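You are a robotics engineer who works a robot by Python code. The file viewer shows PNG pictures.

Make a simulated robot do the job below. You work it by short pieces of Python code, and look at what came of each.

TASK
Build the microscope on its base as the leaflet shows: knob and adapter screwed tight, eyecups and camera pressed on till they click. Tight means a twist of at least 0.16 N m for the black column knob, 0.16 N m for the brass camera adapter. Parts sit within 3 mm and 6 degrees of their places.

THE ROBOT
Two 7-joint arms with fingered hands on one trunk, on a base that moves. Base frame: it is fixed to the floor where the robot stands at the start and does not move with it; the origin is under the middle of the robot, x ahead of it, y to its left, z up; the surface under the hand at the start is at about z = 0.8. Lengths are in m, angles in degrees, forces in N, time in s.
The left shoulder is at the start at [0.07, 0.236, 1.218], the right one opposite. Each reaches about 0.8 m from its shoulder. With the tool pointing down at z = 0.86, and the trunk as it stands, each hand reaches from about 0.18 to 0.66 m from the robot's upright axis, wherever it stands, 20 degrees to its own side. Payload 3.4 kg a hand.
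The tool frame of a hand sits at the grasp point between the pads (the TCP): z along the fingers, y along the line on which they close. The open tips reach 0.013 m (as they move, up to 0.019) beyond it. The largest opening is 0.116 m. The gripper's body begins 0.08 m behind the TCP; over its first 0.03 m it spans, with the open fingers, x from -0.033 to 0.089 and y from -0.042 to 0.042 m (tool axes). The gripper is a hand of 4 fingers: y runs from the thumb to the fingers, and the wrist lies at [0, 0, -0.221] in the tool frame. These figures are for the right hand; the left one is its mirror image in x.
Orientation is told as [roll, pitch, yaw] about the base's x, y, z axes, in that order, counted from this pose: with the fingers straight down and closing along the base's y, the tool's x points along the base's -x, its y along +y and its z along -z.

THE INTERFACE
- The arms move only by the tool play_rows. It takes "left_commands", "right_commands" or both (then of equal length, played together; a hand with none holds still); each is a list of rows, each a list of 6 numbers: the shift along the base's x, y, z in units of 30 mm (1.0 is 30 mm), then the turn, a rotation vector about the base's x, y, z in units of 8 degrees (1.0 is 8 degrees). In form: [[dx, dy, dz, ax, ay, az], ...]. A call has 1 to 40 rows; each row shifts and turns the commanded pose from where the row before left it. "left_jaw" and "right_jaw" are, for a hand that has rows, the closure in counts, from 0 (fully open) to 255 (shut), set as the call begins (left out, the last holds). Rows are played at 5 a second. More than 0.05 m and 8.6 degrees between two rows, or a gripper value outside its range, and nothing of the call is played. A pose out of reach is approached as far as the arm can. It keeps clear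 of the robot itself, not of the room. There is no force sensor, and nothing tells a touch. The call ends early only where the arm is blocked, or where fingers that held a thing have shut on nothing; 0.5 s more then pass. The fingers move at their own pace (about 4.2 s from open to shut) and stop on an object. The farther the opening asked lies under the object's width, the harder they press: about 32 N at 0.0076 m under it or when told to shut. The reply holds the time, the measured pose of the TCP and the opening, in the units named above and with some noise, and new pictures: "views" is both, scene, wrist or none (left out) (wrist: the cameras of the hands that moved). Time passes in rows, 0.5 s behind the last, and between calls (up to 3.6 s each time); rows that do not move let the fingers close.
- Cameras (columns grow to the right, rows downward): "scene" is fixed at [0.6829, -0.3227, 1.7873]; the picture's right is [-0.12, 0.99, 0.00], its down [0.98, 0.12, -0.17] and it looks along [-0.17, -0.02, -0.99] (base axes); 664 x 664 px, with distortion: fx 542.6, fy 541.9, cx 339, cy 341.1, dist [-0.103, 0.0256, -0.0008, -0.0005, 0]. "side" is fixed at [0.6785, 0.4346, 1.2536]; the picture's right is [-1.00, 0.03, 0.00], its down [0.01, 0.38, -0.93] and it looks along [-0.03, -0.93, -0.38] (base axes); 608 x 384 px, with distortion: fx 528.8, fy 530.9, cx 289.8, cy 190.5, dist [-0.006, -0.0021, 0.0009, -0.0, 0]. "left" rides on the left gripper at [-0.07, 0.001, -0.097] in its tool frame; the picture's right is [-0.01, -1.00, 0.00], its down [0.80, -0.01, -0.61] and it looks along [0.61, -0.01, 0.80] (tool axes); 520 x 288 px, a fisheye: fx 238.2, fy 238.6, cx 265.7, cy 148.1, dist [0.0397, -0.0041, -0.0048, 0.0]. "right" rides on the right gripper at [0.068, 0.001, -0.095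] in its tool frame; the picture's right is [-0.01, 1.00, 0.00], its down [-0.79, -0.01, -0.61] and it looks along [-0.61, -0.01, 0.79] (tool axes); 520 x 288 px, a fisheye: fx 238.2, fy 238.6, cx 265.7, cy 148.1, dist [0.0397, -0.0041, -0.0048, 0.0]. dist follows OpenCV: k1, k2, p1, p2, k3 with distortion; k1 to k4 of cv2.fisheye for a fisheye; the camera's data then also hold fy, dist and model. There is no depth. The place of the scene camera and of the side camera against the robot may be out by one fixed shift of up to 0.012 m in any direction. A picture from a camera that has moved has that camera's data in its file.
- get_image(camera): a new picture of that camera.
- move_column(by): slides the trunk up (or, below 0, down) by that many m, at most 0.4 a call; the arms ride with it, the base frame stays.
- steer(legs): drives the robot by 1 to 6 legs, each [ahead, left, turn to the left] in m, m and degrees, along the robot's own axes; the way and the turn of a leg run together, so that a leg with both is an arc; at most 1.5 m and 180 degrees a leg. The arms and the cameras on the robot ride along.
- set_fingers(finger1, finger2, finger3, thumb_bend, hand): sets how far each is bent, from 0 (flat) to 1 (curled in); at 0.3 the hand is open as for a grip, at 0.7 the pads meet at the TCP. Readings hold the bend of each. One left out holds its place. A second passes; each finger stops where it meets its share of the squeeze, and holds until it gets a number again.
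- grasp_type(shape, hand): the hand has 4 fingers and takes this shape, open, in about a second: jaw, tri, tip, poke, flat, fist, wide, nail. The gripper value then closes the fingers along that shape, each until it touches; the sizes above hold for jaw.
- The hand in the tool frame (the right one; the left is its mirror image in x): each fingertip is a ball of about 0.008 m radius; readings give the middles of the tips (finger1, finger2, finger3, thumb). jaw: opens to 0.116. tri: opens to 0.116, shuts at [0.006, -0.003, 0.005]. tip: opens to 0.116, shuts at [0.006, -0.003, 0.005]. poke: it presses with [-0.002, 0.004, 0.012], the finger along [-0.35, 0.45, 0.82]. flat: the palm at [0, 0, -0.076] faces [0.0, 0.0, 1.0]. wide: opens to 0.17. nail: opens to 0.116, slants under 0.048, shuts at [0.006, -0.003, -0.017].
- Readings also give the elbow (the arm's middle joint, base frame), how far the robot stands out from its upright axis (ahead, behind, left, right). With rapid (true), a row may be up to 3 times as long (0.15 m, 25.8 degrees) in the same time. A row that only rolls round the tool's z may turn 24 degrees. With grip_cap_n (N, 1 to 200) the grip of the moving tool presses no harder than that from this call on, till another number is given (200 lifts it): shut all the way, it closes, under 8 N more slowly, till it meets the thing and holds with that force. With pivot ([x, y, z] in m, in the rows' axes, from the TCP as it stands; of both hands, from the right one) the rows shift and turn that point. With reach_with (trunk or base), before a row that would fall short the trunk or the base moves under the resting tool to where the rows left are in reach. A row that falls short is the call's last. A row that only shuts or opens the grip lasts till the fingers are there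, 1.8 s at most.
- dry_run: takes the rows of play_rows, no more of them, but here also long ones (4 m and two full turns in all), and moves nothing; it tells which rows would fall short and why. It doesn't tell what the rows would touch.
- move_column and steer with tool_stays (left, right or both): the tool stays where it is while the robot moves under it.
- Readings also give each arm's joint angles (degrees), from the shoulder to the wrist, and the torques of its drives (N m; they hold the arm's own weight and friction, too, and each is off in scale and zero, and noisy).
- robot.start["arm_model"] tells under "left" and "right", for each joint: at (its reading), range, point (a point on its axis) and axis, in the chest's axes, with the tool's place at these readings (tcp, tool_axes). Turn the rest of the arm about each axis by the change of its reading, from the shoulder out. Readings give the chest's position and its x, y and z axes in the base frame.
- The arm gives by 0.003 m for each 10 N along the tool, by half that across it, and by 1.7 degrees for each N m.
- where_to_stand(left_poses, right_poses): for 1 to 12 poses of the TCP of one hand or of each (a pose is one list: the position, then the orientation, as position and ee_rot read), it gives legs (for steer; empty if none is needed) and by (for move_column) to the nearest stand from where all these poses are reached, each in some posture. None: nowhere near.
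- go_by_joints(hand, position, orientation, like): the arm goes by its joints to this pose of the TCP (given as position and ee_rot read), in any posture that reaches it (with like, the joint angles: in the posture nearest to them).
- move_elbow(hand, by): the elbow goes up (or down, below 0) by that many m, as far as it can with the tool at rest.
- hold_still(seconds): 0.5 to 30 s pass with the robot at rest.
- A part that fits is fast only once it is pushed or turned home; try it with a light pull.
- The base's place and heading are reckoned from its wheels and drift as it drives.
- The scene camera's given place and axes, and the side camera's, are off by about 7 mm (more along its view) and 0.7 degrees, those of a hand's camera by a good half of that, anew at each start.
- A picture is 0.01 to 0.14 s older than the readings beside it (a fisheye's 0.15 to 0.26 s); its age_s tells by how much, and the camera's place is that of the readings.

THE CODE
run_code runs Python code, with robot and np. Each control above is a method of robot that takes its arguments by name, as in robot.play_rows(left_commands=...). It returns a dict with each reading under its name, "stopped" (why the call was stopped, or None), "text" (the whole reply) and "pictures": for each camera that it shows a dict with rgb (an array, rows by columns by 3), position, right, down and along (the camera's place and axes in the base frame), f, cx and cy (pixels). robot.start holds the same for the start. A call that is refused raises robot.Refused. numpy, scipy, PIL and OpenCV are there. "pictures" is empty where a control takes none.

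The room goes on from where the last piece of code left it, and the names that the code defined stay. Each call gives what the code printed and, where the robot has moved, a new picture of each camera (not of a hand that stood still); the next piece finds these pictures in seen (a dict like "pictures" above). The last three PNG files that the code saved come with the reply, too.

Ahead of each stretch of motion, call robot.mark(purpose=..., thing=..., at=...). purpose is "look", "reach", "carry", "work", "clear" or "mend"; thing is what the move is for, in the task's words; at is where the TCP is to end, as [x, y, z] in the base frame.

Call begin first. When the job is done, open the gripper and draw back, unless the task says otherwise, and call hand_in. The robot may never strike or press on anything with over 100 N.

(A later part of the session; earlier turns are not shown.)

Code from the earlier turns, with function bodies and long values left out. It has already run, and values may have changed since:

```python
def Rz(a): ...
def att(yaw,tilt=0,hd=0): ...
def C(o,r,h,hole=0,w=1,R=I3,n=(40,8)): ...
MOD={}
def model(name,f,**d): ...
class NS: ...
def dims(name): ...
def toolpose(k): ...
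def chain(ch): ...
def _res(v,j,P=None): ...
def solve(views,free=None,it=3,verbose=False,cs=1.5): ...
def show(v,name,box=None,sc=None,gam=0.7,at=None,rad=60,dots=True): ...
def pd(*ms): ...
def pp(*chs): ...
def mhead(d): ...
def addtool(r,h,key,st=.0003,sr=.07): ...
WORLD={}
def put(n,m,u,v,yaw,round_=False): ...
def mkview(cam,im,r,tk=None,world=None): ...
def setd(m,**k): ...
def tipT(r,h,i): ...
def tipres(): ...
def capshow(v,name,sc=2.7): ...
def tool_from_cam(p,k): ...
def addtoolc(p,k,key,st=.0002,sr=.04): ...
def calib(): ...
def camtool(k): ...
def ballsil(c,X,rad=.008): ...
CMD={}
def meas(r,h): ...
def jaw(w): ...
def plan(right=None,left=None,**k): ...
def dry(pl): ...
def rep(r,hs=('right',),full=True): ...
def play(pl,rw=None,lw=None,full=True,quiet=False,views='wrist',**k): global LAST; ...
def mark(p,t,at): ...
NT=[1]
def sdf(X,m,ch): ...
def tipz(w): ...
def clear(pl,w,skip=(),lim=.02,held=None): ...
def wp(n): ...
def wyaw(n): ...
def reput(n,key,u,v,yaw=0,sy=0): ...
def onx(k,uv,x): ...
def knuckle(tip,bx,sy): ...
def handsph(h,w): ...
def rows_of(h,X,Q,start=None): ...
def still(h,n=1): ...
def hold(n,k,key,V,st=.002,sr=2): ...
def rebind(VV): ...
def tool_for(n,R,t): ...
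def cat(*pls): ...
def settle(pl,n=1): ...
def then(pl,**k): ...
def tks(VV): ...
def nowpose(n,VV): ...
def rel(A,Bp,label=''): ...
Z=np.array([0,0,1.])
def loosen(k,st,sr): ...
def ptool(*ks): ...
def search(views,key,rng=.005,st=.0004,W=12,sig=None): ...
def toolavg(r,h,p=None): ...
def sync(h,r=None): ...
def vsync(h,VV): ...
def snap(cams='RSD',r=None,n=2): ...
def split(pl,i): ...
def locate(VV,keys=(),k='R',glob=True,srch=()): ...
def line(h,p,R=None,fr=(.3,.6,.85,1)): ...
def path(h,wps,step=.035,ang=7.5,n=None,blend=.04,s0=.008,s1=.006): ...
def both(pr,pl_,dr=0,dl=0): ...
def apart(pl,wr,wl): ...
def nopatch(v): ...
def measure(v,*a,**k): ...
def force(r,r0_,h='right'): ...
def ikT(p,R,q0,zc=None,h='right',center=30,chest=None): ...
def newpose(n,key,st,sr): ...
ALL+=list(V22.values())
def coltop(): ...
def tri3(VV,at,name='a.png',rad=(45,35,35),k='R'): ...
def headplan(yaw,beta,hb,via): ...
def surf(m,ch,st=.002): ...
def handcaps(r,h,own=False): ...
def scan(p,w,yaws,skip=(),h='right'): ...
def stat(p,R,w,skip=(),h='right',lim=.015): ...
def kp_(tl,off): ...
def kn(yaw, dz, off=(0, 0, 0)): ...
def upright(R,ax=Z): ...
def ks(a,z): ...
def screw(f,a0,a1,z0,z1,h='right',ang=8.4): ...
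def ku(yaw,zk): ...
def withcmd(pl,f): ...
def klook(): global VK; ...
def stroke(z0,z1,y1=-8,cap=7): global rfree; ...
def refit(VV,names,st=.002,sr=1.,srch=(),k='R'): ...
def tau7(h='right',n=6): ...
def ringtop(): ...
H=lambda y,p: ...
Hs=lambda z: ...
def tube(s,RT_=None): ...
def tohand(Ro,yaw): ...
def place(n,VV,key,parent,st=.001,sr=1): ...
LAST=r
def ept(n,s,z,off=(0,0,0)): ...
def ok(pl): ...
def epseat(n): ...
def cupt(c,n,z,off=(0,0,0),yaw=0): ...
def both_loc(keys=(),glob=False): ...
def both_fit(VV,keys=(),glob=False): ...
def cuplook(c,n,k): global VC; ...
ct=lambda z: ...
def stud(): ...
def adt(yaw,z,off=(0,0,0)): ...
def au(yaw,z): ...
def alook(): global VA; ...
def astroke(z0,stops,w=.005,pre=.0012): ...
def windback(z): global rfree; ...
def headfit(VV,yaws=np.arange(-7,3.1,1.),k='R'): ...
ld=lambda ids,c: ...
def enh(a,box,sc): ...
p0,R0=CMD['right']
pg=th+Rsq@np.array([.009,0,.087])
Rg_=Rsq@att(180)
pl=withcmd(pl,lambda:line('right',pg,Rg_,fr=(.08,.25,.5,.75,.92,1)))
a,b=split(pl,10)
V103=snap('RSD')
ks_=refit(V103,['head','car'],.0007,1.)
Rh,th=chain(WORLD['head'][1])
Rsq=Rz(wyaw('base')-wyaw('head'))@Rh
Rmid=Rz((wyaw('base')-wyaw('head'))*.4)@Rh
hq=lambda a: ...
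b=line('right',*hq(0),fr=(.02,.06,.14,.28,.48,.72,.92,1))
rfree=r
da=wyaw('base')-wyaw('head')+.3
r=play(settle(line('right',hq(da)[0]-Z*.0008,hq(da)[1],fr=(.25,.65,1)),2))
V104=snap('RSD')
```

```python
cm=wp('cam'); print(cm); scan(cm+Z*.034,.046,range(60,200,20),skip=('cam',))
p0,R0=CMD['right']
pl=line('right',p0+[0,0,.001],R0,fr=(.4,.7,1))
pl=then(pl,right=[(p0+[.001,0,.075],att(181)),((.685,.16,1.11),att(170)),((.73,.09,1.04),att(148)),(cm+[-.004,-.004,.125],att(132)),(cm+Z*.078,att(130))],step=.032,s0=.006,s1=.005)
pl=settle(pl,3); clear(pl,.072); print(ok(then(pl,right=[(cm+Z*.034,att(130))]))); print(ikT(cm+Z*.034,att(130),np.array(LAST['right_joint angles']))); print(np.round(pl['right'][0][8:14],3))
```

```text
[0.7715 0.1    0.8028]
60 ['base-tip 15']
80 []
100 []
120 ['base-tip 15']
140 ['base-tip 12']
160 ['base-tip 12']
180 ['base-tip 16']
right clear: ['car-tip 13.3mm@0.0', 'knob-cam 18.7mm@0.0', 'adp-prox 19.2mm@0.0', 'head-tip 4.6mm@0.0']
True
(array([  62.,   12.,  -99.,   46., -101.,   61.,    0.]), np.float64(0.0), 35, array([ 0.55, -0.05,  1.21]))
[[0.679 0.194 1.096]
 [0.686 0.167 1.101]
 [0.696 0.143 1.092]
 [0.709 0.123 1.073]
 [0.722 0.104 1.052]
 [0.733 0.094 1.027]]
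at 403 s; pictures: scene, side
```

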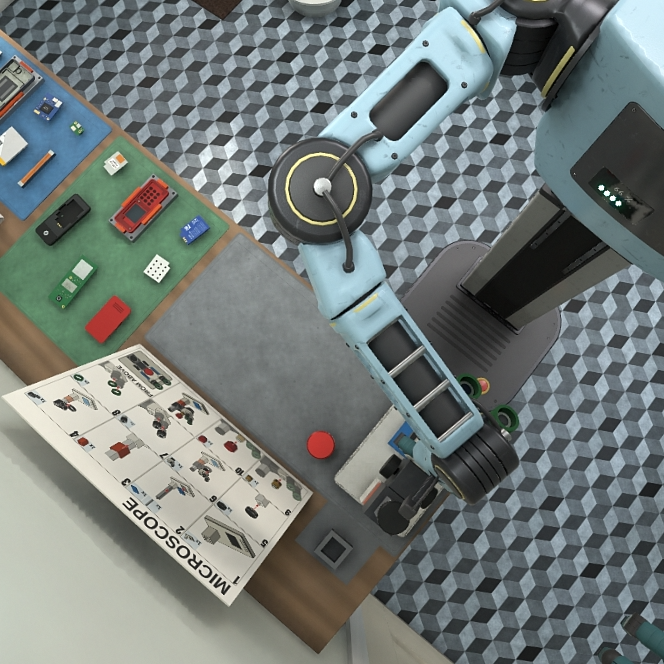

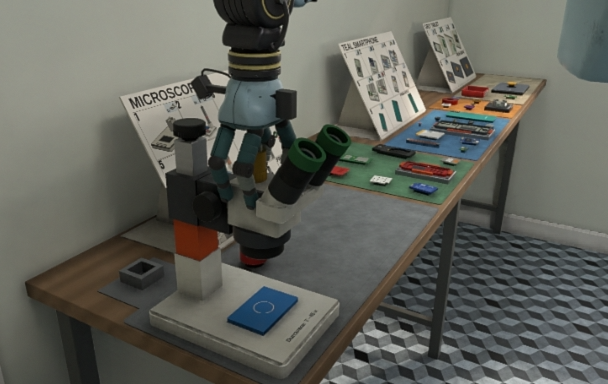

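```python
a,b=split(pl,10)
mark('clear','head',a['right'][0][-1]); r=play(a,rw=.072,full=False,views=None)
mark('reach','camera',cm+Z*.034); r=play(b,rw=.046)
V105=snap('RSD'); loosen(V105['R']['tk']['R'],.0015,.25); ks_=refit(V105,['head','car','ep1','ep2'],.0007,1.); locate(V105,ks_+[WORLD['adp'][1][-1]],glob=True)
pp(WORLD['head'][1],WORLD['car'][1]); rel(chain(WORLD['head'][1]),ringtop(),'head in ring'); rel(chain(WORLD['adp'][1]),stud(),'adp'); rel(toolpose(V105['R']['tk']['R']),nowpose('cam',V105),'tool'); pd('cam')
tri3(V105,cm+Z*.025,rad=(80,40,40)); show(V105['D'],'b.png',box=(160,100,360,280))
```

```text
right t=406.5 cmd [ 685.8  166.9 1100.5] err [ 1.2 -0.1 -0.2] rot [ 0.44  0.23 -0.69] w=71.3 
right t=409.3 cmd [771.5 100.  880.8] err [ 0.9 -0.2  0.5] rot [-0.01 -0.14 -0.4 ] w=45.1 | cam err [-0.33  1.86  1.43] [ 0.08 -0.15 -0.25] 
   q [72.5, 18.0, -107.5, 60.2, -94.2, 61.8, 8.0] tau [14.42, 0.39, 4.43, -0.04, -0.02, -0.01, 0.02] elbow [ 0.5677 -0.0815  1.2487] chest [0.2372 0.2075 1.3384]
   tips [[19.9, 30.7, 4.3], [-18.8, 30.3, 5.0], [-19.5, -31.1, 5.9], [19.5, -31.0, 5.2]] [0.54, 0.54, 0.54, 0.55]
search t105R [-0.6 -0.   0.6] score 0.45 median 0.15 n 211
n 2220 median |r| 0.3 outl 0.01
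t105R [-0.87  0.05  0.38  0.   -0.08  0.02]
search t105R [-0.9  0.1  0.4] score 0.46 median 0.15 n 198
n 2224 median |r| 0.28 outl 0.01
n 101698 median |r| 0.29 outl 0.01
t105R [-0.88  0.05  0.39  0.01 -0.08  0.02]
('tab', 'p_base', 'p_head_105') [663.87 230.48 920.91] [-0.19 -1.08  0.46] sd [0.15 0.18 0.1  0.09 0.08 0.07]
('tab', 'p_base', 'p_car_105') [772.29 233.21 942.04] [ 0.16 -0.79  1.4 ] sd [0.09 0.13 0.1  0.11 0.07 0.07]
head in ring rel mm [  0.68  -0.12 -39.  ] deg [-0.35 -0.28 -0.94] axis [-0.28  0.35]
adp rel mm [0.1  0.05 0.8 ] deg [-0.04 -0.04 -0.  ] axis [-0.04  0.04]
tool rel mm [-0.63  0.89 79.32] deg [-162.81   76.45   -0.3 ] axis [0.23 0.04]
cam r=21.99(0.03) z=8.04(0.10) h=42.71(0.08) r2=17.29(0.20)
at 409 s; pictures: scene, right, side, a.png, b.png
```

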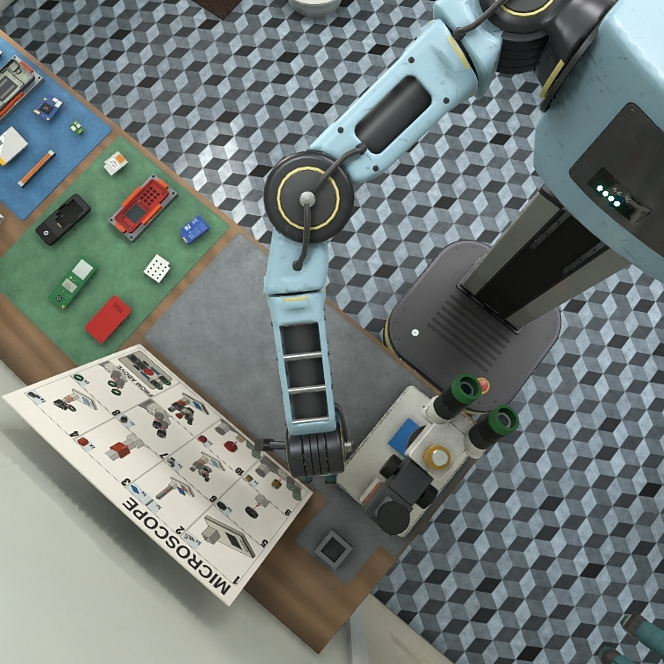

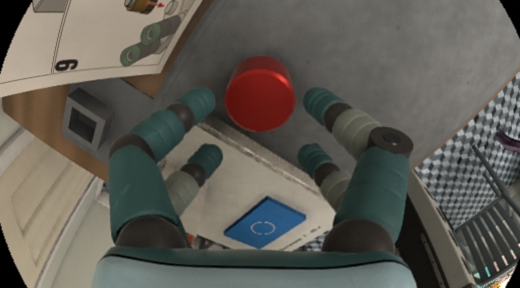

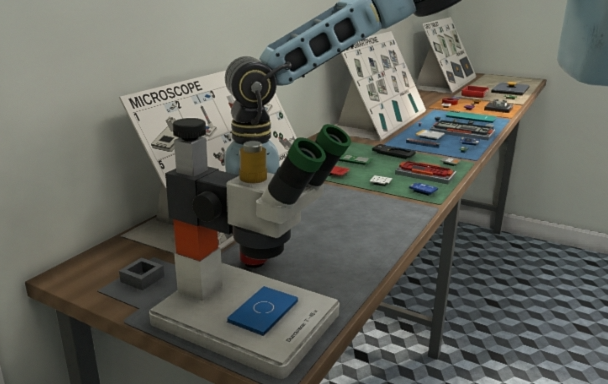

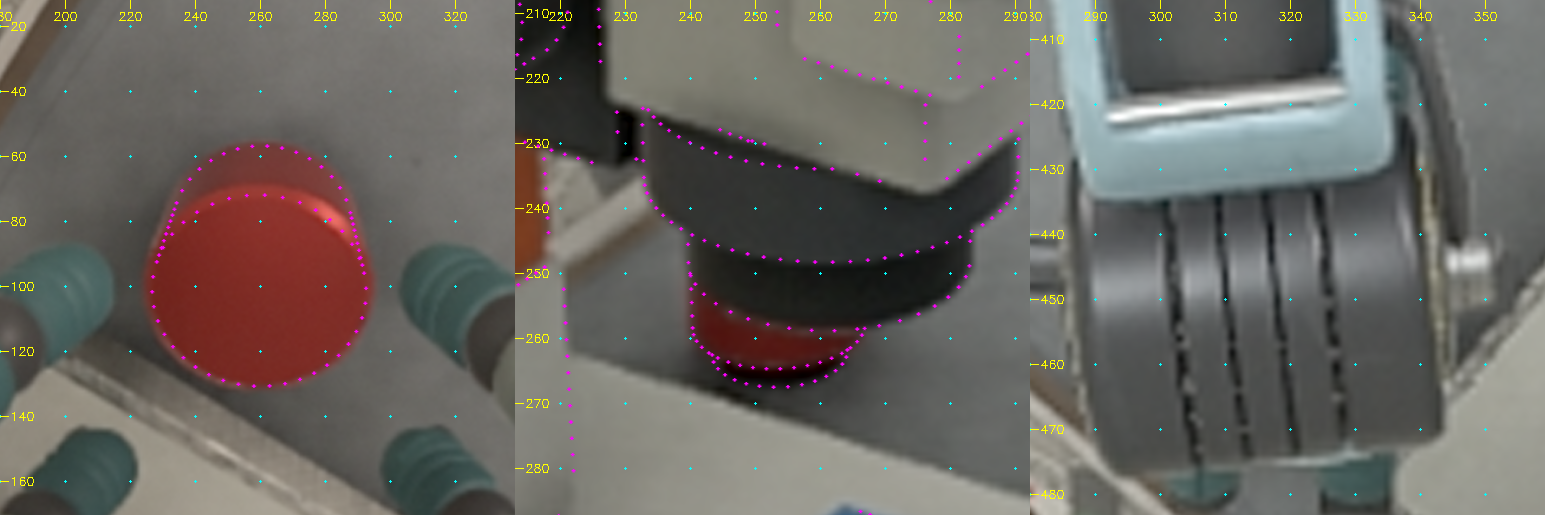

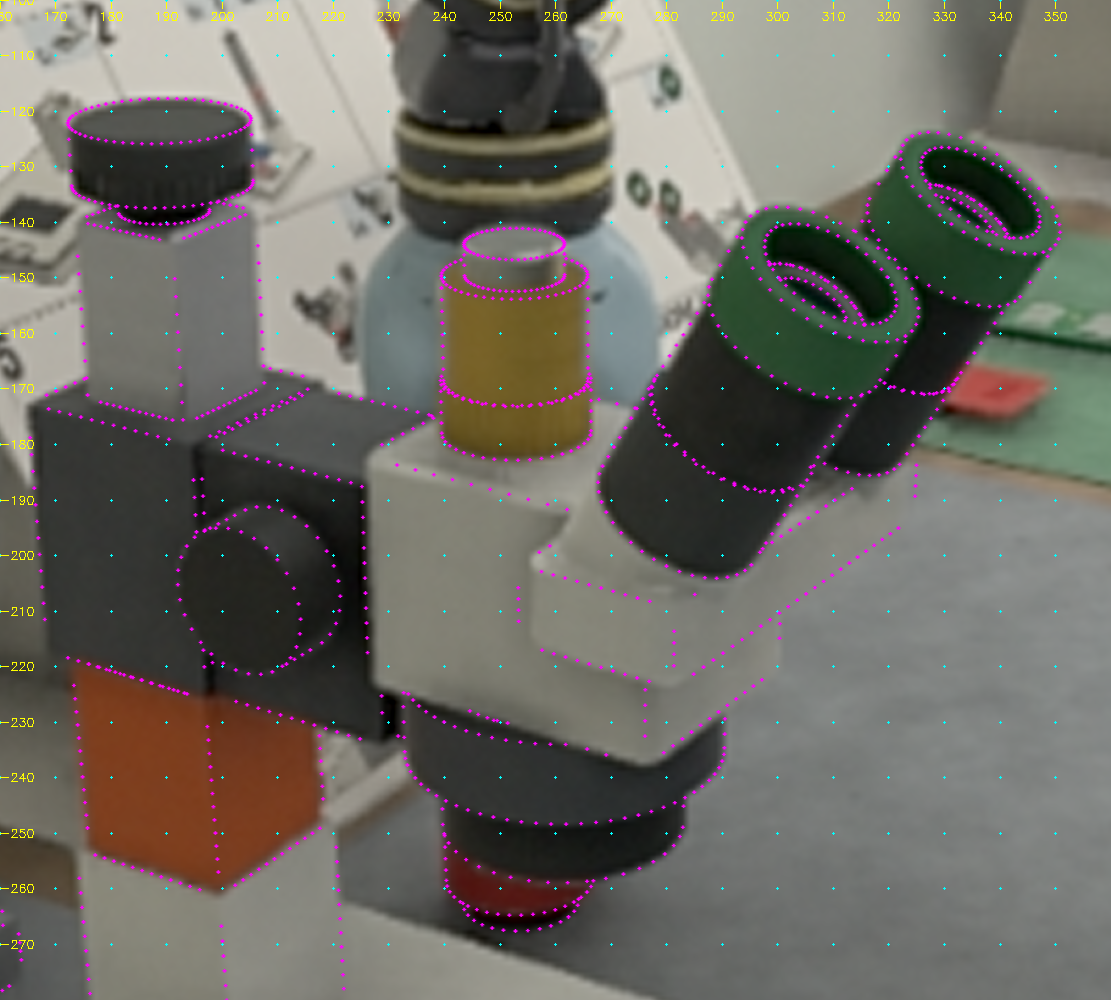

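```python
model('cam',lambda d:[C([0,0,d.z],d.r,d.h-d.z,n=(60,10)),C([0,0,d.h],d.rt,d.c,w=.4,n=(40,0)),C([0,0,0],d.r2,d.z,w=.5,n=(40,1))],r=(23.7,.5),z=(9.4,1),h=(40.6,1),rt=(21.5,.7),c=(2.3,.4),r2=(17.4,1))
MOD['cam']=lambda d:[C([0,0,d.z],d.r,d.h-d.z,n=(60,10)),C([0,0,d.h],d.rt,d.c,w=0),C([0,0,d.h+d.c+.0001],d.rt,0,w=.4,n=(40,0)),C([0,0,0],d.r2,d.z,w=.5,n=(40,1))]
for v in ALL:
    for j,(m,ch) in enumerate(v['objs']):
        if m=='cam': v['meas'].pop(j,None)
for w_ in (1.5,1.5):
    for v in ALL:
        if any(m=='cam' for m,ch in v['objs']): measure(v,w_,only=['cam'],gmin=3)
    solve(ALL,it=2)
pd('cam'); rel(toolpose(V105['R']['tk']['R']),nowpose('cam',V105),'tool'); tri3(V105,cm+Z*.025,'b.png',rad=(60,30,40))
vsync('right',V105); cm=wp('cam')
pl=settle(plan(right=[(cm+Z*.062,att(130)),(cm+Z*.033,att(130))],step=.014,s0=.006,s1=.003),2); clear(pl,.045)
r=play(pl); rfree=r
V106=snap('RSD'); loosen(V106['R']['tk']['R'],.0015,.2); locate(V106,[],glob=False); Rd,td=rel(toolpose(V106['R']['tk']['R']),nowpose('cam',V106)); tri3(V106,cm+Z*.025,rad=(80,40,40))
```

```text
cam r=23.04(0.02) z=8.52(0.05) h=40.98(0.07) rt=21.83(0.07) c=1.80(0.11) r2=17.65(0.14)
tool rel mm [-0.69  1.34 79.07] deg [-162.7    76.38   -0.19] axis [0.22 0.19]
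vsync [-0.61  0.64  1.04] [ 0.19 -0.22 -0.3 ]
right clear: ['base-tip 13.6mm@6.0', 'cam-tip 4.9mm@3.5']
right t=411.0 cmd [771.6  99.3 835.8] err [-0.1 -0.3  1.9] rot [-0.05  0.22 -0.3 ] w=45.1 | cam err [ 1.09 -0.49  0.63] [ 0.06  0.24 -0.27] 
   q [66.2, 12.2, -107.2, 47.2, -93.3, 58.3, 1.6] tau [13.49, -0.9, 3.78, -0.54, 0.05, -0.01, -0.05] elbow [ 0.5581 -0.0488  1.2189] chest [0.2372 0.2075 1.3384]
   tips [[19.9, 30.7, 4.3], [-18.8, 30.3, 5.0], [-19.5, -31.1, 5.9], [19.5, -31.0, 5.2]] [0.54, 0.54, 0.54, 0.55]
search t106R [-0.6  0.3  0.3] score 0.40 median 0.13 n 257
n 220 median |r| 0.4 outl 0.01
t106R [-0.57  0.31 -0.28  0.11 -0.22  0.09]
 rel mm [-0.09 -0.09 33.98] deg [-162.91   76.29    0.09] axis [-0.    0.12]
at 411 s; pictures: scene, right, side, b.png, a.png
```

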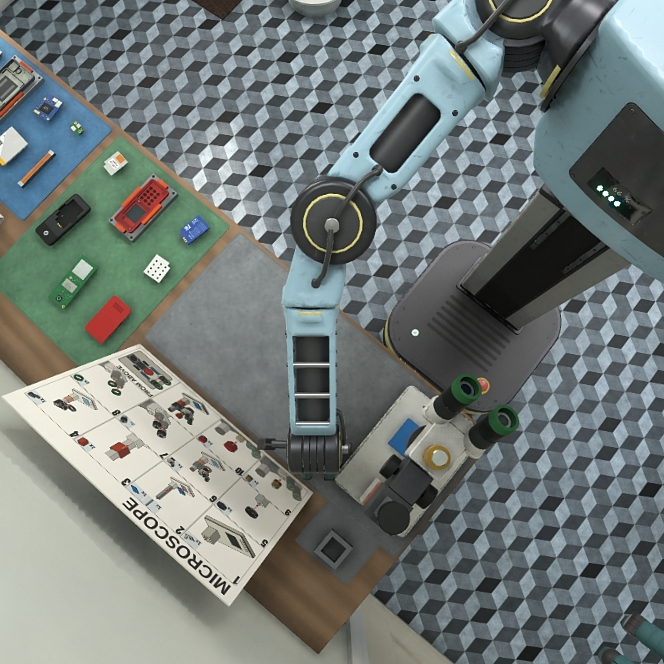

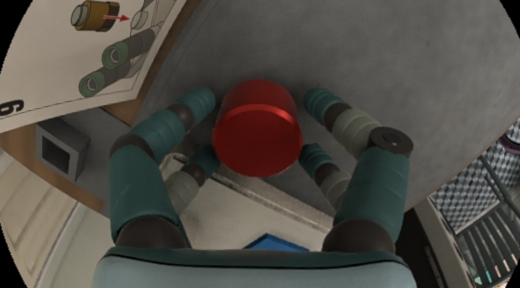

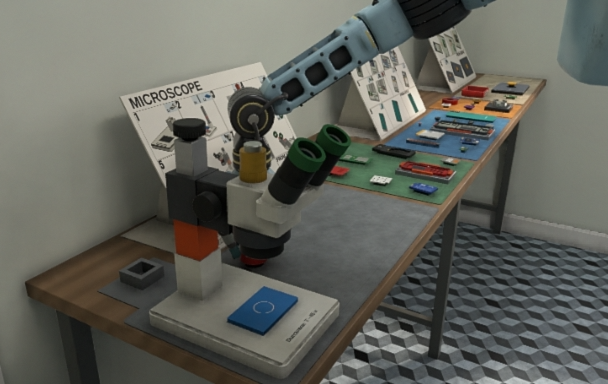

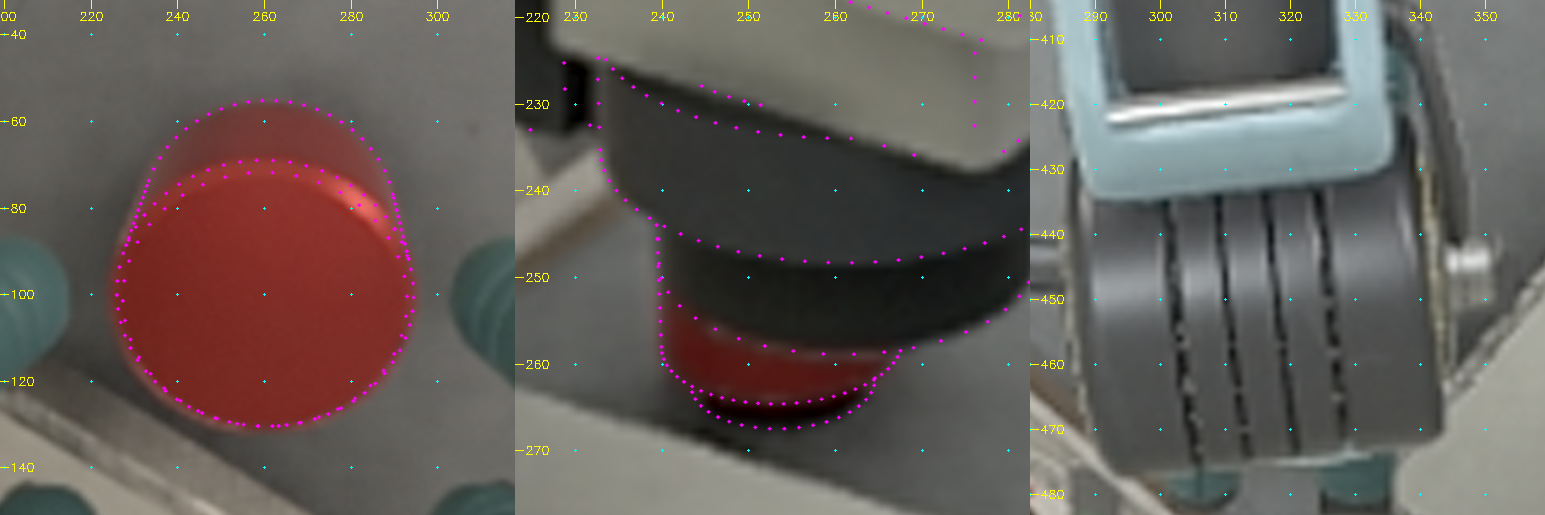

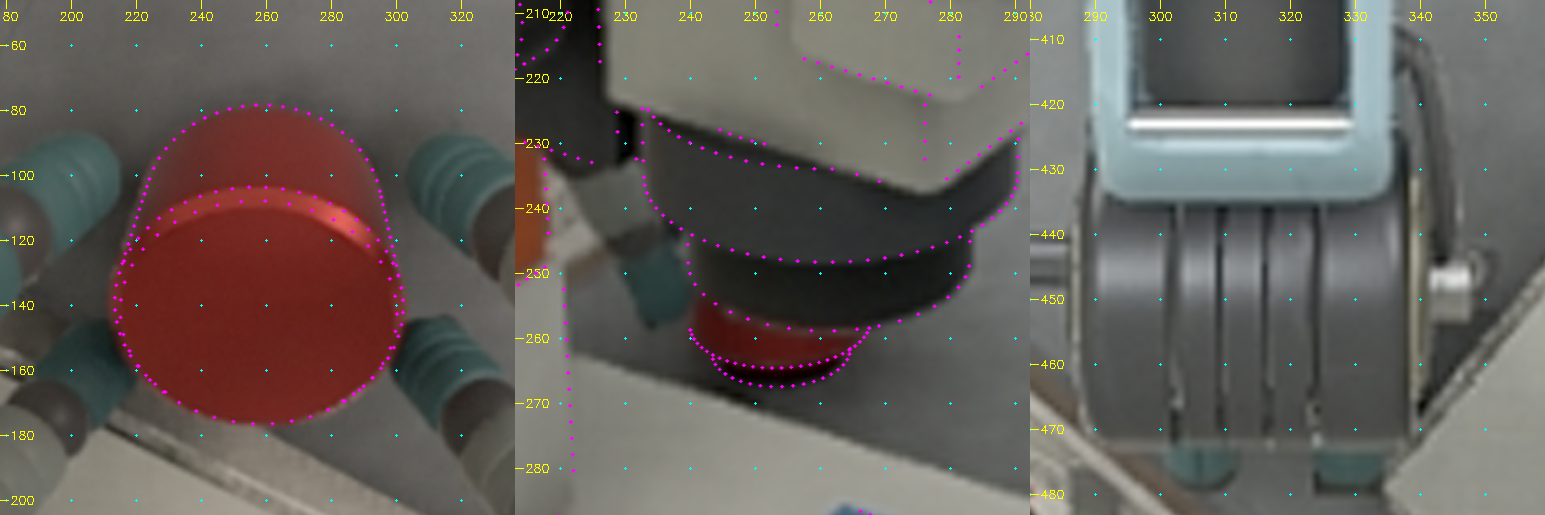

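```python
for v in ALL:
    for j,(m,ch) in enumerate(v['objs']):
        if m=='cam': v['meas'].pop(j,None)
setd('cam',r=(23.65,.1),rt=(21.5,.3),z=(8.8,.5),h=(40.6,.5))
r=play(still('right',2),rw=.026,grip_cap_n=18)
V107=snap('RSD'); hold('cam','R','g_cam',V107['R'],.0015,1.5); rebind(V107); loosen(V107['R']['tk']['R'],.0015,.2); locate(V107,['g_cam'],glob=False,srch=['g_cam']); pp(('g_cam',)); tri3(V107,cm+Z*.025,'b.png',rad=(70,40,40))
def adtop():
    R,t=chain(WORLD['adp'][1]); return R,t+R[:,2]*dims('adp').h
def cmt(z,off=(0,0,0),yaw=130):
    Ra,ta=adtop(); Rg,tg=chain(WORLD['cam'][1][1:]); Rc=upright(Ra@att(yaw)@Rg,Ra[:,2]); return tool_for('cam',Rc,ta+Ra@(np.array(off)+Z*z))
p0,R0=CMD['right']
pl=plan(right=[(p0+Z*.04,R0),((.755,.09,1.0),att(130)),((.715,.125,1.125),att(130)),cmt(.045,(.008,-.035,0)),cmt(.03,(0,-.002,0)),cmt(.015,(0,.001,0))],step=.032,s0=.006,s1=.004)
pl=settle(pl,3); clear(pl,.03)
if .028<r['right_width']<.04 and ok(pl):
    mark('carry','camera',cmt(0)[0]); r=play(pl)
    V108=snap('RSD'); hold('cam','R','g_camb',V108['R'],.001,1.5); rebind(V108); loosen(V108['R']['tk']['R'],.0015,.3); ALL.append(V107['R']); locate(V108,['g_camb'],glob=True)
    rel(nowpose('cam',V108),adtop()); pp(('g_cam',),('g_camb',)); pd('cam'); tri3(V108,adtop()[1]+Z*.02,rad=(90,45,40))
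```

```text
right t=412.5 cmd [771.6  99.3 835.8] err [ 0.1 -0.3  1.5] rot [ 0.01  0.14 -0.3 ] w=31.0 | cam err [ 1.23 -0.41  0.31] [ 0.08  0.2  -0.28] 
   q [66.2, 12.2, -107.2, 47.2, -93.3, 58.2, 1.6] tau [14.56, -0.59, 3.94, -0.51, 0.01, 0.03, -0.02] elbow [ 0.5581 -0.0488  1.2189] chest [0.2374 0.2075 1.3384]
   tips [[18.6, 21.9, 3.1], [-19.0, 23.0, 3.6], [-19.2, -22.9, 4.1], [18.9, -21.2, 4.0]] [0.61, 0.6, 0.6, 0.6]
search g_cam [-0.9 -0.  -1.5] score 0.43 median 0.11 n 68
search t107R [-0.6 -0.3 -0.3] score 0.52 median 0.15 n 183
n 253 median |r| 0.18 outl 0.0
t107R [-0.45 -0.07 -0.53  0.06  0.09  0.03]
('g_cam',) [-0.91  0.29 32.25] [-179.66   -0.87   50.29] sd [0.21 0.26 0.2  0.37 0.18 1.5 ]
right clear: ['base-tip 18.1mm@0.0', 'adp-held 9.9mm@19.0', 'table-held 0.5mm@0.0']
right t=416.9 cmd [ 673.6  231.5 1098.9] err [ 0.2 -0.6 -0.2] rot [-0.24  0.15 -0.38] w=31.0 | cam err [0.76 0.72 1.27] [-0.25  0.26 -0.27] 
   q [96.0, 14.3, -98.7, 92.0, -84.7, 82.5, 38.6] tau [13.06, 0.7, 6.31, -0.64, -0.01, 0.01, -0.01] elbow [ 0.5794 -0.0572  1.3595] chest [0.2364 0.2088 1.3344]
   tips [[18.5, 21.4, 5.0], [-18.8, 21.6, 4.5], [-19.2, -22.9, 4.1], [18.9, -21.2, 4.0]] [0.61, 0.6, 0.6, 0.6]
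search t108R [ 0.3  0.6 -0. ] score 0.47 median 0.20 n 520
n 694 median |r| 0.45 outl 0.02
n 100580 median |r| 0.29 outl 0.01
t108R [ 0.55  0.73  0.04 -0.11  0.14  0.05]
 rel mm [ 0.74  1.69 14.98] deg [-0.45  0.23  0.05] axis [0.23 0.45]
('g_cam',) [-1.2   0.21 33.08] [-179.6    -1.07   50.29] sd [0.28 0.29 0.39 0.38 0.21 1.5 ]
('g_camb',) [-1.15  0.26 32.84] [-179.68   -1.12   50.29] sd [0.19 0.2  0.3  0.24 0.17 1.5 ]
cam r=23.82(0.05) z=9.22(0.25) h=40.84(0.25) rt=21.78(0.10) c=2.03(0.12) r2=16.98(0.42)
at 417 s; pictures: scene, right, side, b.png, a.png
```

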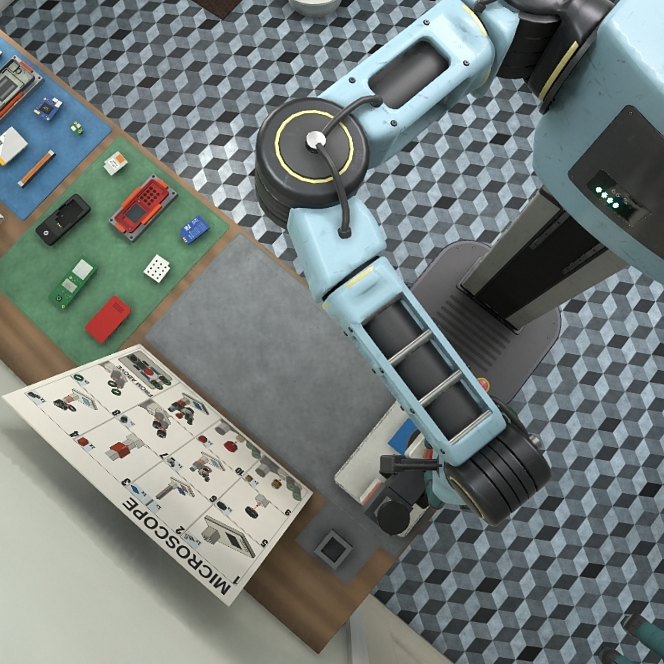

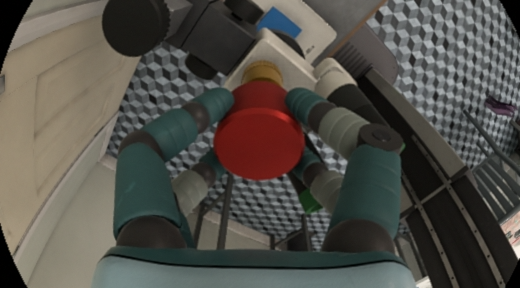

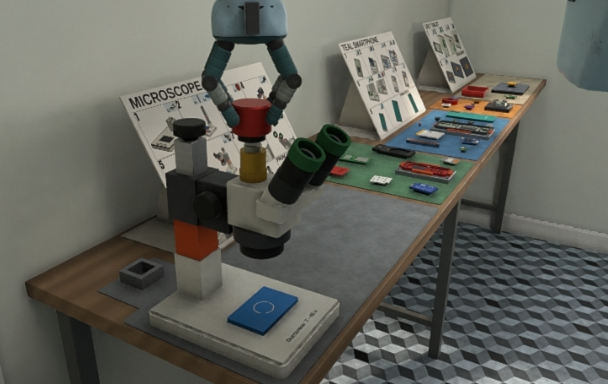

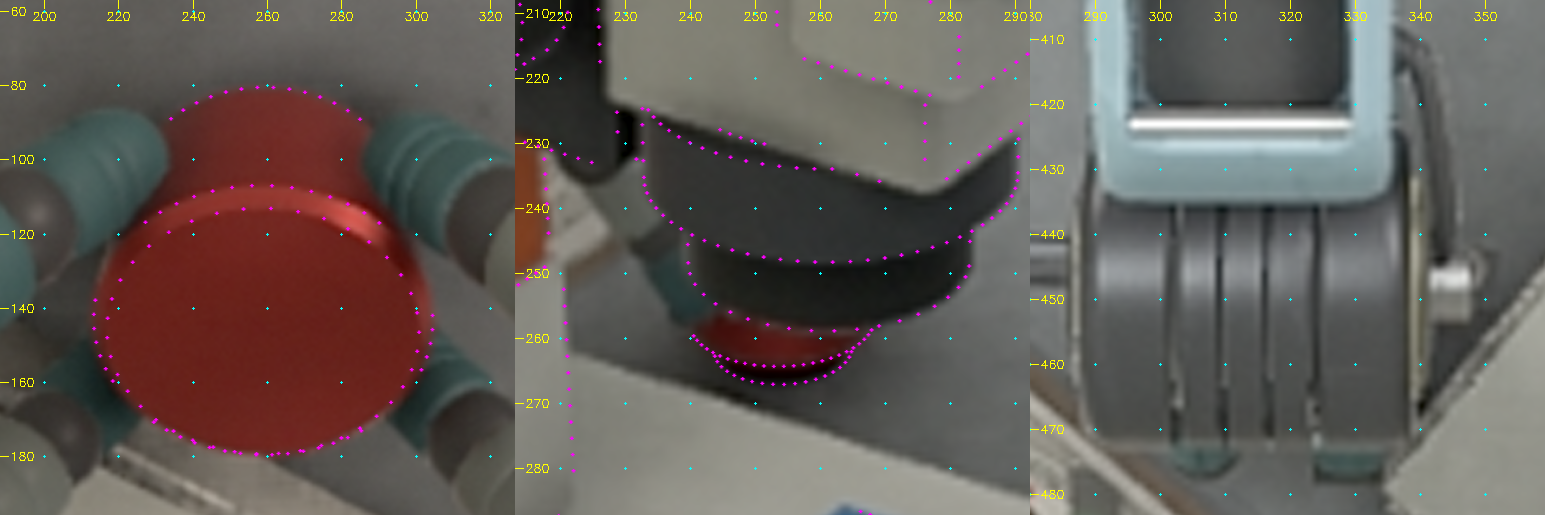

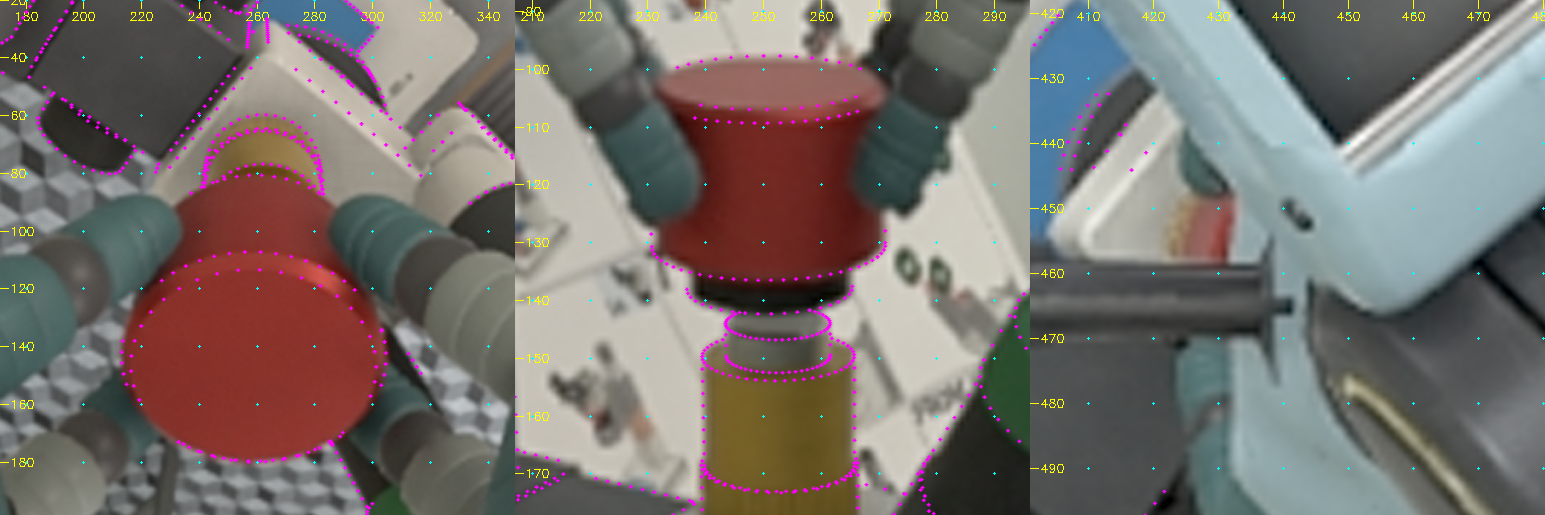

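```python
vsync('right',V108)
r=play(settle(line('right',*cmt(.009),fr=(.6,1)),2),full=False); rref=r
def camlook():
    global VM
    VM=snap('RSD'); keep=WORLD['cam']; key='g_cam_%d'%NT[0]; hold('cam','R',key,VM['R'],.0007,.7); loosen(VM['R']['tk']['R'],.0015,.3); ks_=refit(VM,['head'],.0007,.5); locate(VM,ks_+[key],glob=False)
    o=rel(nowpose('cam',VM),adtop(),'cam'); pp((key,),WORLD['head'][1]); tri3(VM,adtop()[1]+Z*.012,rad=(90,40,40)); WORLD['cam']=keep; return o[1]
td=camlook(); vsync('right',VM)
if np.hypot(*td[:2])<.0012:
    mark('work','camera',cmt(0)[0])
    r=play(settle(plan(right=[cmt(.0078),cmt(.0005)],step=.003,ang=1,s0=.0015,s1=.002,blend=.0005),2)); print('force',force(r,rref)); td=camlook()
```

```text
vsync [1.04 0.81 0.57] [-0.36  0.34 -0.27]
right t=417.9 cmd [ 673.9  230.4 1093.5] err [-0.4  0.2 -0.9] rot [0.39 0.11 0.05] w=31.0 | cam err [-1.2   0.    0.14] [0.37 0.15 0.2 ] 
search t109R [ 0.9 -0.9 -0.3] score 0.46 median 0.19 n 503
n 1302 median |r| 0.3 outl 0.01
t109R [ 1.04 -0.73 -0.34 -0.16  0.14  0.2 ]
search t109R [ 1.  -0.7 -0.3] score 0.48 median 0.20 n 503
n 1308 median |r| 0.29 outl 0.01
t109R [ 1.   -0.8  -0.13 -0.14  0.13  0.18]
cam rel mm [ 0.11 -0.24  8.31] deg [0.48 0.1  0.58] axis [ 0.11 -0.48]
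('g_cam_109',) [-1.35 -0.02 33.07] [-179.44   -1.04   50.3 ] sd [0.11 0.15 0.1  0.23 0.14 0.7 ]
('tab', 'p_base', 'p_head_109') [663.79 230.29 920.91] [-0.24 -1.05  0.45] sd [0.1  0.12 0.07 0.05 0.04 0.05]
vsync [ 0.21 -0.72 -0.5 ] [0.24 0.26 0.3 ]
right t=419.7 cmd [ 674.1  230.3 1085. ] err [-0.7  0.4  1. ] rot [ 0.28 -0.54 -0.35] w=31.0 | cam err [-1.91  0.51  1.21] [ 0.31 -0.52 -0.29] 
   q [94.8, 15.0, -99.7, 93.3, -86.5, 80.6, 39.2] tau [12.47, 0.38, 5.72, -0.67, 0.04, 0.09, -0.03] elbow [ 0.58   -0.0633  1.3538] chest [0.2362 0.2087 1.3345]
   tips [[18.5, 21.4, 5.0], [-18.8, 21.6, 4.5], [-19.2, -22.9, 4.1], [18.9, -21.2, 4.0]] [0.61, 0.6, 0.6, 0.6]
force [0.2 0.2 2. ]
search t110R [ 0.6 -0.9  0.6] score 0.48 median 0.19 n 471
n 1252 median |r| 0.32 outl 0.01
t110R [ 0.83 -0.57  0.37 -0.16  0.11  0.06]
search t110R [ 0.8 -0.6  0.4] score 0.49 median 0.20 n 481
n 1255 median |r| 0.31 outl 0.01
t110R [ 0.82 -0.56  0.41 -0.17  0.11  0.04]
cam rel mm [-0.13  0.24  1.79] deg [ 0.35 -0.13  0.05] axis [-0.13 -0.35]
('g_cam_110',) [-1.5   0.14 32.96] [-179.67   -0.81   50.29] sd [0.11 0.15 0.09 0.23 0.13 0.7 ]
('tab', 'p_base', 'p_head_110') [663.85 230.42 921.02] [-0.22 -1.16  0.41] sd [0.1  0.12 0.07 0.05 0.04 0.05]
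at 420 s; pictures: scene, right, side, a.png
```

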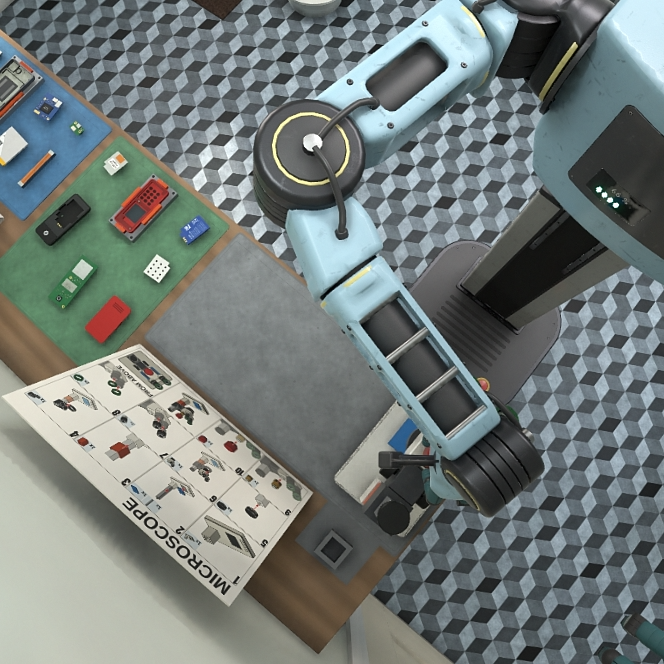

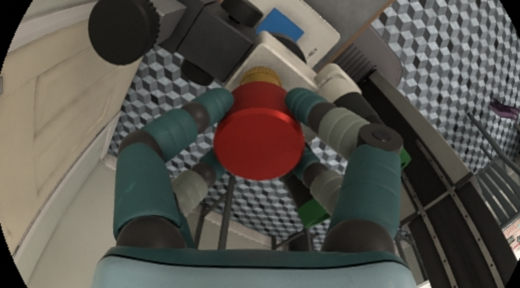

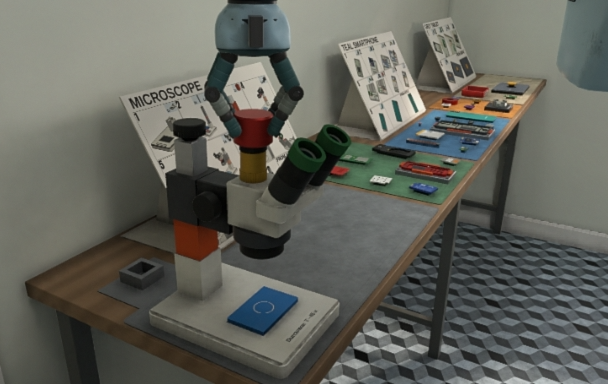

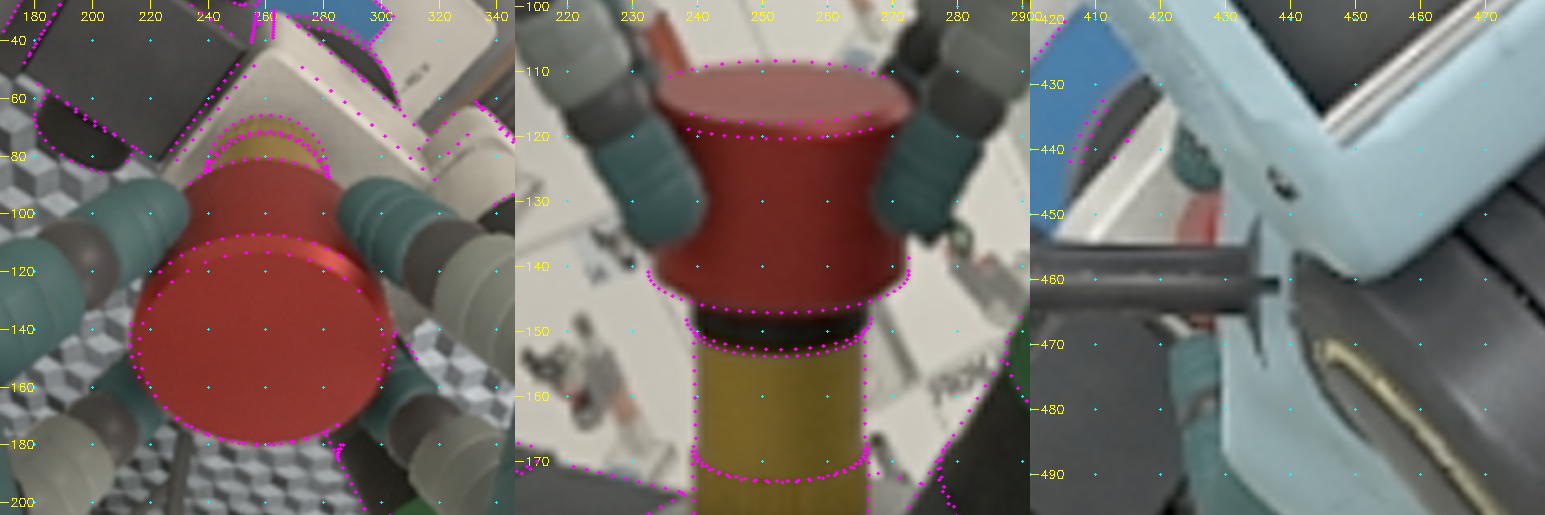

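```python
r=play(settle(line('right',*cmt(-.0062),fr=(.35,.7,1)),2)); print('force',force(r,rref)); td=camlook()
```

```text
right t=420.9 cmd [ 674.   230.3 1078.4] err [-1.3  0.6  5.2] rot [ 0.25 -0.57 -0.31] w=31.1 | cam err [-0.84  0.7   5.04] [ 0.34 -0.52 -0.24] 
   q [94.5, 14.9, -99.8, 93.0, -86.8, 80.3, 39.1] tau [7.99, -0.68, 1.58, -0.3, 0.24, 0.1, -0.04] elbow [ 0.5836 -0.0635  1.3505] chest [0.2352 0.208  1.3342]
   tips [[18.5, 21.4, 5.0], [-18.8, 21.6, 4.5], [-19.2, -22.9, 4.1], [18.9, -21.2, 4.0]] [0.62, 0.61, 0.6, 0.6]
force [ 0.9 -0.1 14.3]
search t111R [ 0.3 -0.9  1.2] score 0.48 median 0.19 n 475
n 1215 median |r| 0.31 outl 0.02
t111R [ 0.61 -0.92  1.37 -0.07  0.21  0.08]
search t111R [ 0.6 -0.9  1.4] score 0.49 median 0.20 n 478
n 1227 median |r| 0.3 outl 0.02
t111R [ 0.63 -0.83  1.19 -0.1   0.21  0.09]
cam rel mm [0.05 0.42 0.96] deg [0.37 0.35 0.03] axis [ 0.35 -0.37]
('g_cam_111',) [-1.68  0.07 32.51] [-179.99   -0.59   50.29] sd [0.11 0.15 0.09 0.23 0.13 0.7 ]
('tab', 'p_base', 'p_head_111') [663.74 230.46 920.5 ] [-0.2  -1.27  0.47] sd [0.1  0.12 0.07 0.05 0.04 0.05]
at 421 s; pictures: scene, side, a.png
```

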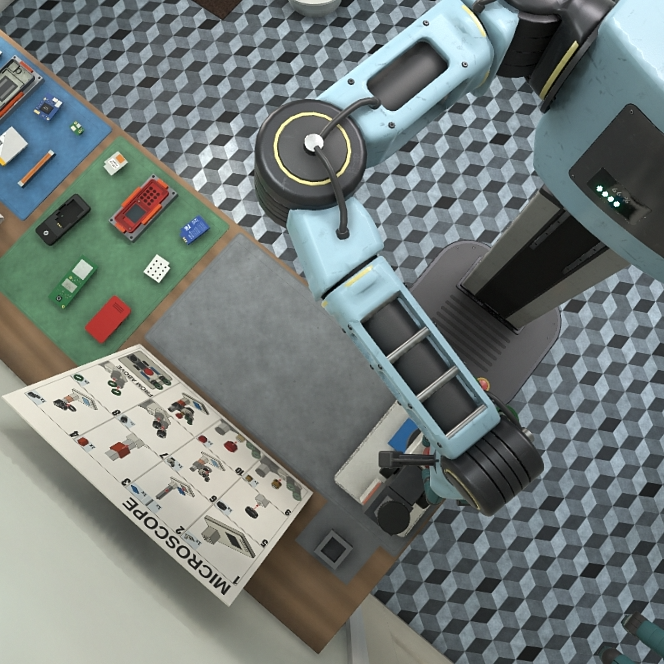

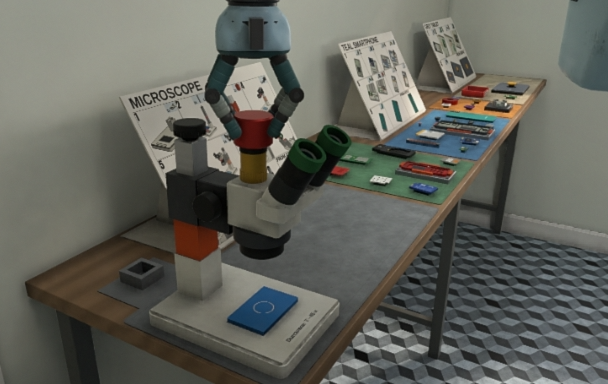

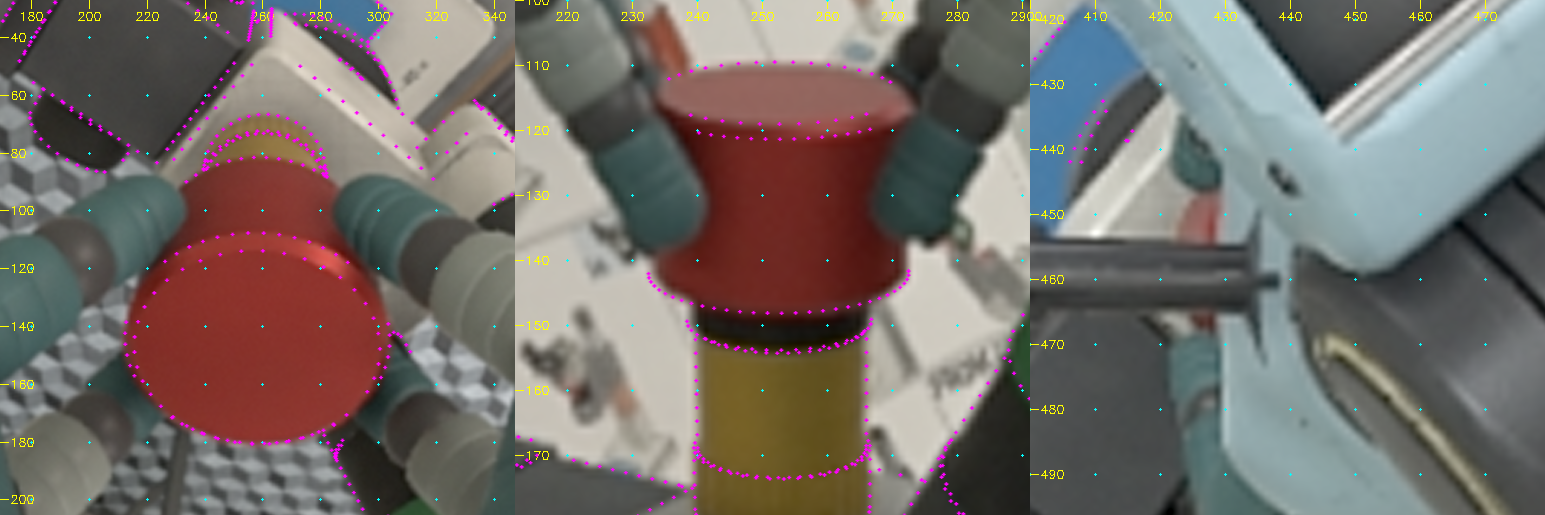

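```python
r=play(settle(line('right',*cmt(.0035),fr=(.4,.75,1)),2)); print('force',force(r,rref)); td=camlook()
```

```text
right t=422.0 cmd [ 673.3  230.4 1087.6] err [-1.  -0.6 -0.8] rot [ 0.16 -0.38 -0.38] w=31.0 | cam err [-0.18 -0.74 -1.25] [ 0.26 -0.33 -0.32] 
   q [94.9, 15.2, -99.6, 93.8, -86.6, 80.6, 39.6] tau [15.76, 1.11, 8.17, -0.8, -0.11, 0.06, -0.03] elbow [ 0.5829 -0.0656  1.3534] chest [0.2391 0.2077 1.3337]
   tips [[18.5, 21.4, 5.0], [-18.8, 21.6, 4.5], [-19.2, -22.9, 4.1], [18.9, -21.2, 4.0]] [0.61, 0.6, 0.6, 0.6]
force [-0.3  0.3 -5.8]
search t112R [-0.3 -0.3 -0.3] score 0.46 median 0.20 n 493
n 1264 median |r| 0.34 outl 0.01
t112R [ 0.04 -0.06 -0.34 -0.16  0.21  0.07]
search t112R [ 0.  -0.1 -0.3] score 0.49 median 0.20 n 496
n 1267 median |r| 0.32 outl 0.01
t112R [ 0.02 -0.01 -0.33 -0.18  0.2   0.03]
cam rel mm [-0.08  0.3   0.88] deg [0.14 0.65 0.2 ] axis [ 0.65 -0.14]
('g_cam_112',) [-1.5   0.09 32.93] [-179.82   -0.64   50.29] sd [0.11 0.14 0.09 0.22 0.13 0.7 ]
('tab', 'p_base', 'p_head_112') [664.11 230.33 921.63] [-0.02 -1.67  0.24] sd [0.1  0.12 0.07 0.05 0.04 0.05]
at 422 s; pictures: scene, side, a.png
```

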